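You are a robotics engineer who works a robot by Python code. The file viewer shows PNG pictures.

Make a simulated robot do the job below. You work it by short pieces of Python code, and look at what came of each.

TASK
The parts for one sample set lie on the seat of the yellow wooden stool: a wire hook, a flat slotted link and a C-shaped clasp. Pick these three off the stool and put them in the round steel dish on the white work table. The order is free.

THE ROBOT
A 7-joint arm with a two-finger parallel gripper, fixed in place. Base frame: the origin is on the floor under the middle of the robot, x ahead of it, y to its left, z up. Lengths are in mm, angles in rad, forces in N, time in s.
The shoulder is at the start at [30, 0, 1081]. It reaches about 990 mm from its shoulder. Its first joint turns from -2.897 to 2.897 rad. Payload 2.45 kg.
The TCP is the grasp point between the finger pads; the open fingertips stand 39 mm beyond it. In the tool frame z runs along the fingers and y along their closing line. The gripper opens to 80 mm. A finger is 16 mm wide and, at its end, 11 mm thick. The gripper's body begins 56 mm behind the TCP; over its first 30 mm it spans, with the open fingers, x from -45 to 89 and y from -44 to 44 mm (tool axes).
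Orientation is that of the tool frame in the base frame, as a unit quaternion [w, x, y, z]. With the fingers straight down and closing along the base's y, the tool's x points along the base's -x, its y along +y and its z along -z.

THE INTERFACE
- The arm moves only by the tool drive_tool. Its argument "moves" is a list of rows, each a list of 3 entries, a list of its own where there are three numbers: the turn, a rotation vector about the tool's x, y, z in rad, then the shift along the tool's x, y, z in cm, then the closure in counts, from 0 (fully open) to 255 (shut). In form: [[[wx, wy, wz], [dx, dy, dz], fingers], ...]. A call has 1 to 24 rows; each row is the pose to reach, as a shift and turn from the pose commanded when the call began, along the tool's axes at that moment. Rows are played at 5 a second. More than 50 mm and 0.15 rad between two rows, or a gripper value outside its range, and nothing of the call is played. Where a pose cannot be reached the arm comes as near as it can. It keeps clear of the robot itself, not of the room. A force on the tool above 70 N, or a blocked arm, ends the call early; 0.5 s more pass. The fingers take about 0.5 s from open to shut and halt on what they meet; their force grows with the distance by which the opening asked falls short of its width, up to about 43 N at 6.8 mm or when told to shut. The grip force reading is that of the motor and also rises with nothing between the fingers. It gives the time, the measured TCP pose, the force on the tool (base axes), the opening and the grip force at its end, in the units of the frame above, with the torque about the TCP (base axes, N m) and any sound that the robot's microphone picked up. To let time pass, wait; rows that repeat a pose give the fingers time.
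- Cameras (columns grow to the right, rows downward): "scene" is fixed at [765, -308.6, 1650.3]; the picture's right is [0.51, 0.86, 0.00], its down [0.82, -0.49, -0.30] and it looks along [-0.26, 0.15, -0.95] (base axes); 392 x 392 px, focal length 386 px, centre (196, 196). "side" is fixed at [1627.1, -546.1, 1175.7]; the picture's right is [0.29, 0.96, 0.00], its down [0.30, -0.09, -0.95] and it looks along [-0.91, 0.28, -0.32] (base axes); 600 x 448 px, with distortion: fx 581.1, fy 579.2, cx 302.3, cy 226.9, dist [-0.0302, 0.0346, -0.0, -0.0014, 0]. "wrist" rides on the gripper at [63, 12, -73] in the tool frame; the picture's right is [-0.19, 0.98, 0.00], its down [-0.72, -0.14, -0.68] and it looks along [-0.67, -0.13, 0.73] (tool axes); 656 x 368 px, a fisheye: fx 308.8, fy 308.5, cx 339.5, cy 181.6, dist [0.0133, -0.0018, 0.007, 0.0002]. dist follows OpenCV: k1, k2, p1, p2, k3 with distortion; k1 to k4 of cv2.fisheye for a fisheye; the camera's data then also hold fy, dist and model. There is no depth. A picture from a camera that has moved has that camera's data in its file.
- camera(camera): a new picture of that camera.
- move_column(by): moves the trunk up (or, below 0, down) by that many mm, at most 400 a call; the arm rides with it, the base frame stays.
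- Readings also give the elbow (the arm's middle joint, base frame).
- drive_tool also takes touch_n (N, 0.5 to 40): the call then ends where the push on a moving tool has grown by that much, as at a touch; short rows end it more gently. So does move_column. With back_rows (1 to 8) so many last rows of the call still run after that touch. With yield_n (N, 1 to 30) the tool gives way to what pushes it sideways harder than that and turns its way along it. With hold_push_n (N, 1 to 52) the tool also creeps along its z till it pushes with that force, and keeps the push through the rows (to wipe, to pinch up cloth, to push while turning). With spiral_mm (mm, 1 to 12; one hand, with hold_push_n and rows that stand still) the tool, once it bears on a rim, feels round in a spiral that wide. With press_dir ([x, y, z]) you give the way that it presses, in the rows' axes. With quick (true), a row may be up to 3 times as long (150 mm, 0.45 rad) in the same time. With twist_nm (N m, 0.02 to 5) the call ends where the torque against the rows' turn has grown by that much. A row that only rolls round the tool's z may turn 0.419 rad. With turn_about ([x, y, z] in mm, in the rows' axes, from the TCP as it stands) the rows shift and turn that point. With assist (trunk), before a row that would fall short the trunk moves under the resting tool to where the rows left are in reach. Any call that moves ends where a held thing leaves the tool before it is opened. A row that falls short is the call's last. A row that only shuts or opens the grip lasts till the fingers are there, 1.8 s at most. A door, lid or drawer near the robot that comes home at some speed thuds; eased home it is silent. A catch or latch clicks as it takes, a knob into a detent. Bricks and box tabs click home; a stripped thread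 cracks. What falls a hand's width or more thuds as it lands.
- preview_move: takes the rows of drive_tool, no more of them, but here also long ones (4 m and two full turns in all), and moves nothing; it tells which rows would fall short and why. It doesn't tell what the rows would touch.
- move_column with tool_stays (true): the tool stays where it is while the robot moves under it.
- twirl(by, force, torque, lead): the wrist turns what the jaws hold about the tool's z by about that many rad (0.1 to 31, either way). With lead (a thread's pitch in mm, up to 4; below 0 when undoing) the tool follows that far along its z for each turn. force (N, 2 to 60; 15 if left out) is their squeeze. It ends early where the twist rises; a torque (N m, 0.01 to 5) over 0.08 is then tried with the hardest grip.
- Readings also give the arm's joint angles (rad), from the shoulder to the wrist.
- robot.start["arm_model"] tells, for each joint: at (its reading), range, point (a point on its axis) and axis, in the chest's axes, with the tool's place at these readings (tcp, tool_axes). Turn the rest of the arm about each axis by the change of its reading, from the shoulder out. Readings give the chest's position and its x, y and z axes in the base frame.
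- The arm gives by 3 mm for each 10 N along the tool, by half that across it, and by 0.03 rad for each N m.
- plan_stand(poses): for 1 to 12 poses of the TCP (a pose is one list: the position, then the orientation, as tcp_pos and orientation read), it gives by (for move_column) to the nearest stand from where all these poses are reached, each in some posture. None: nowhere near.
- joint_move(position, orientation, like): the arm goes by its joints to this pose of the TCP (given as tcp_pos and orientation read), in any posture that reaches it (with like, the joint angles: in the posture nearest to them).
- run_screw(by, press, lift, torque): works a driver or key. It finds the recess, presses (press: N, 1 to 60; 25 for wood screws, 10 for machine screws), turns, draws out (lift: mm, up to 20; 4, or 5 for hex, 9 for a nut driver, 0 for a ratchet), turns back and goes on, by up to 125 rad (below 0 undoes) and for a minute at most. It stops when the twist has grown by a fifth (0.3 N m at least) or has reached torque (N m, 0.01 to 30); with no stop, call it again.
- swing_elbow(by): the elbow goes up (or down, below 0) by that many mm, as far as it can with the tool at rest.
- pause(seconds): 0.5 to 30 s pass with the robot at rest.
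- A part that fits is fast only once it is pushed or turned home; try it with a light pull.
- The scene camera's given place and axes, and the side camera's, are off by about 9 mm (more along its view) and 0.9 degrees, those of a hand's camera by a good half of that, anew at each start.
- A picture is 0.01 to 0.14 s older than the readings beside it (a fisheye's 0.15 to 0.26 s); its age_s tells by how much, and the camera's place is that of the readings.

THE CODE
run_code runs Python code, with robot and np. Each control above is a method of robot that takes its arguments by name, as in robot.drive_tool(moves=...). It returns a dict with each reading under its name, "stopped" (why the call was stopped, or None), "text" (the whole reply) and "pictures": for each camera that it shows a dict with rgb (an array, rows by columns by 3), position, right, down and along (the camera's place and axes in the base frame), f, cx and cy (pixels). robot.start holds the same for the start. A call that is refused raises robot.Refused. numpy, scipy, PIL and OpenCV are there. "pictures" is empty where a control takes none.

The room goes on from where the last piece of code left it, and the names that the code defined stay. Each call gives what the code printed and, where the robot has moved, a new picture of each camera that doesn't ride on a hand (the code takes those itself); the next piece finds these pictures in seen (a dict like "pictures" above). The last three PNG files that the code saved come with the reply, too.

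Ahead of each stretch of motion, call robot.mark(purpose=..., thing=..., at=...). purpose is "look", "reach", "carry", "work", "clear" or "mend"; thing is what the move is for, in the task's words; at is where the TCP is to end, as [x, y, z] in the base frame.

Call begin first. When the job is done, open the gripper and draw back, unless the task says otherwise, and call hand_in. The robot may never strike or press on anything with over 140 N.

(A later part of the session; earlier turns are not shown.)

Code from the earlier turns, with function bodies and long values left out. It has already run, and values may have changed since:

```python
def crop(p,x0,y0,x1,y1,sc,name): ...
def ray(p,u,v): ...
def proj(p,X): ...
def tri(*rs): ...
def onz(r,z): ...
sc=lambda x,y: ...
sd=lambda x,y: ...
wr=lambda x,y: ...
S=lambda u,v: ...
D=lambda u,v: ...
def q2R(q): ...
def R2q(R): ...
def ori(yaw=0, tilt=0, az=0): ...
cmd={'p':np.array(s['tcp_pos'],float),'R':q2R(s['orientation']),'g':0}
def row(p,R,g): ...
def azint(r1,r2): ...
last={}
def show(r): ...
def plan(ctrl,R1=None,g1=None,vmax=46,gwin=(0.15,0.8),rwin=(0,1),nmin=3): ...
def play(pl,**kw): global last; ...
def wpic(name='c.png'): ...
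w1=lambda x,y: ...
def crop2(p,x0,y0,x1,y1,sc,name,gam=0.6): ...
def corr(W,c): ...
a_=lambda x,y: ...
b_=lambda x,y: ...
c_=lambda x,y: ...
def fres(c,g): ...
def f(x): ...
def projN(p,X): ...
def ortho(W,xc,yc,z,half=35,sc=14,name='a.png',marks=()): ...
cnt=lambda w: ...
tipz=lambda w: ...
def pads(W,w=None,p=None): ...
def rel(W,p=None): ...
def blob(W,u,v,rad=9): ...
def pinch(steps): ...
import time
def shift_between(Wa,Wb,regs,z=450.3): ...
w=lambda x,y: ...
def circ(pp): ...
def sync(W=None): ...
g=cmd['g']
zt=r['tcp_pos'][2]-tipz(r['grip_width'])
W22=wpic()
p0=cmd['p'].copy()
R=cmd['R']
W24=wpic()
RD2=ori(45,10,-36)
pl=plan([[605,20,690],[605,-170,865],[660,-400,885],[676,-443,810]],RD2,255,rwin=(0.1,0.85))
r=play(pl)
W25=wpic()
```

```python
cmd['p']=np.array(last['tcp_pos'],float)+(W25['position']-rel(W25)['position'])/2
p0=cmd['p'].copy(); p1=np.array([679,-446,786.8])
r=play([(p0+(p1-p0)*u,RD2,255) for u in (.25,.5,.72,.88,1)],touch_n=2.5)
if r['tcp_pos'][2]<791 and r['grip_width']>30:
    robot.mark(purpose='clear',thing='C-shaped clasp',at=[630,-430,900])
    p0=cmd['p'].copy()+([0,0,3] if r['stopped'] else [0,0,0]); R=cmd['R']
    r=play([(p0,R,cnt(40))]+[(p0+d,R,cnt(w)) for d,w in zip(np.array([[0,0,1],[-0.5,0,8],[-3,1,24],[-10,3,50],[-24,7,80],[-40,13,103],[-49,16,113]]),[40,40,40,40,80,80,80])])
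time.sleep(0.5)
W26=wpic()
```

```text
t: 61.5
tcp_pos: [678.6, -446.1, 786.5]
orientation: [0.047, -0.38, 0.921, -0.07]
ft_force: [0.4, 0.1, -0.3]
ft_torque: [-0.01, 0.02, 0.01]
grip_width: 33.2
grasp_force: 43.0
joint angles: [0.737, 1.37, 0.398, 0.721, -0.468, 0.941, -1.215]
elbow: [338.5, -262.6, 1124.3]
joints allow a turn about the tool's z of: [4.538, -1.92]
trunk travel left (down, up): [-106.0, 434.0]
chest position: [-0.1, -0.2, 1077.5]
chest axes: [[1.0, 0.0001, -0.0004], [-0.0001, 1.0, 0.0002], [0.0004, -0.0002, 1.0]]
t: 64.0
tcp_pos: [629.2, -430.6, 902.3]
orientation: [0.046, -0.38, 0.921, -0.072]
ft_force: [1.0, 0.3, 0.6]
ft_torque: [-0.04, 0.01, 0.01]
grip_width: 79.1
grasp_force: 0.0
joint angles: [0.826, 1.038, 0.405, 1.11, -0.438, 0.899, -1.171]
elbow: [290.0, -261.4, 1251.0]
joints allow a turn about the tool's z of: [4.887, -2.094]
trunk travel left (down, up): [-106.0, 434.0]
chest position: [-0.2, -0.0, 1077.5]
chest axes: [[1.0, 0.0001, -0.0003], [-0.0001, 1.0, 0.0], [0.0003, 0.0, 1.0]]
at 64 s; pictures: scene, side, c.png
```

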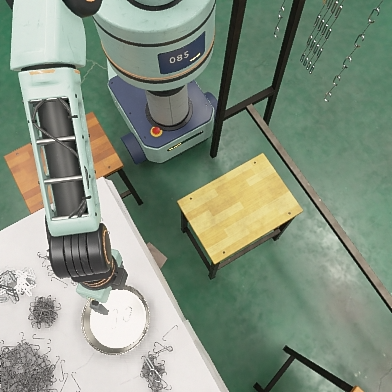

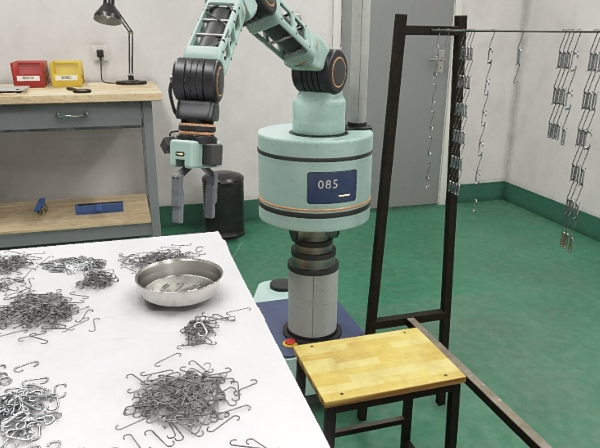

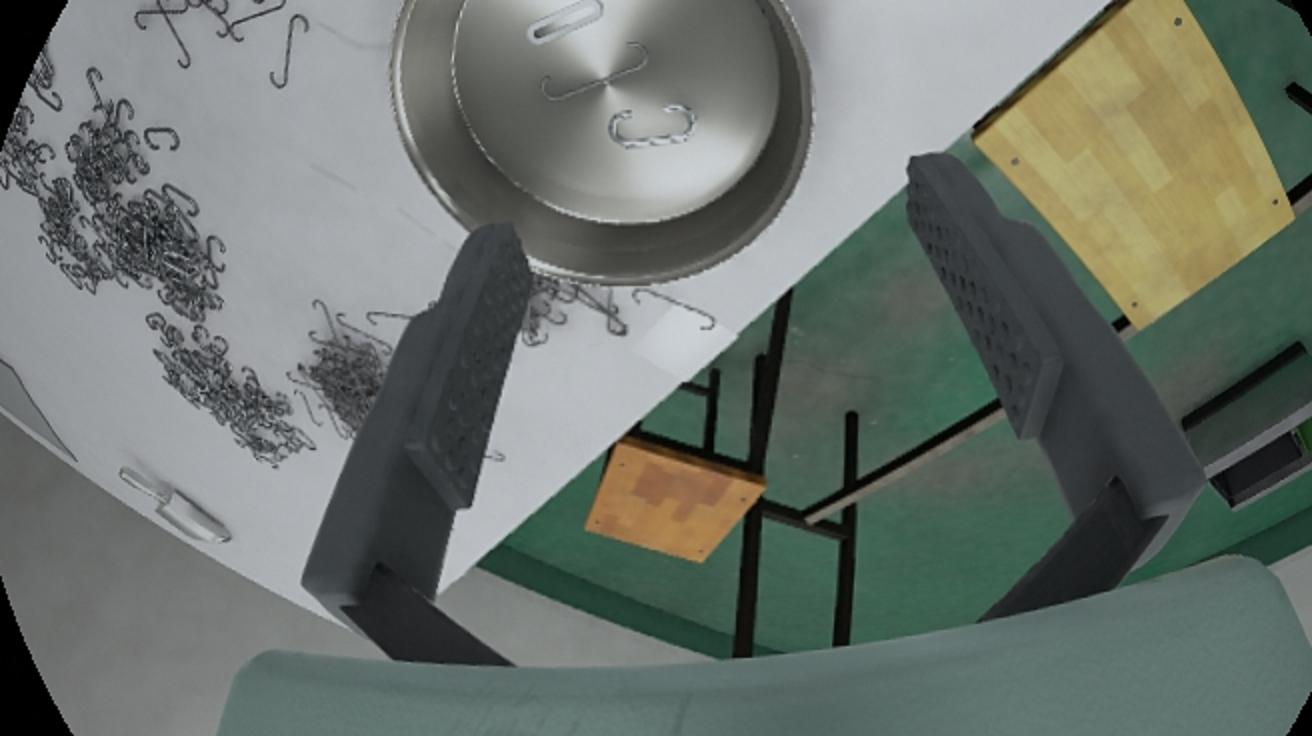

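Request:
hand_in()

```text
Handed in.
```

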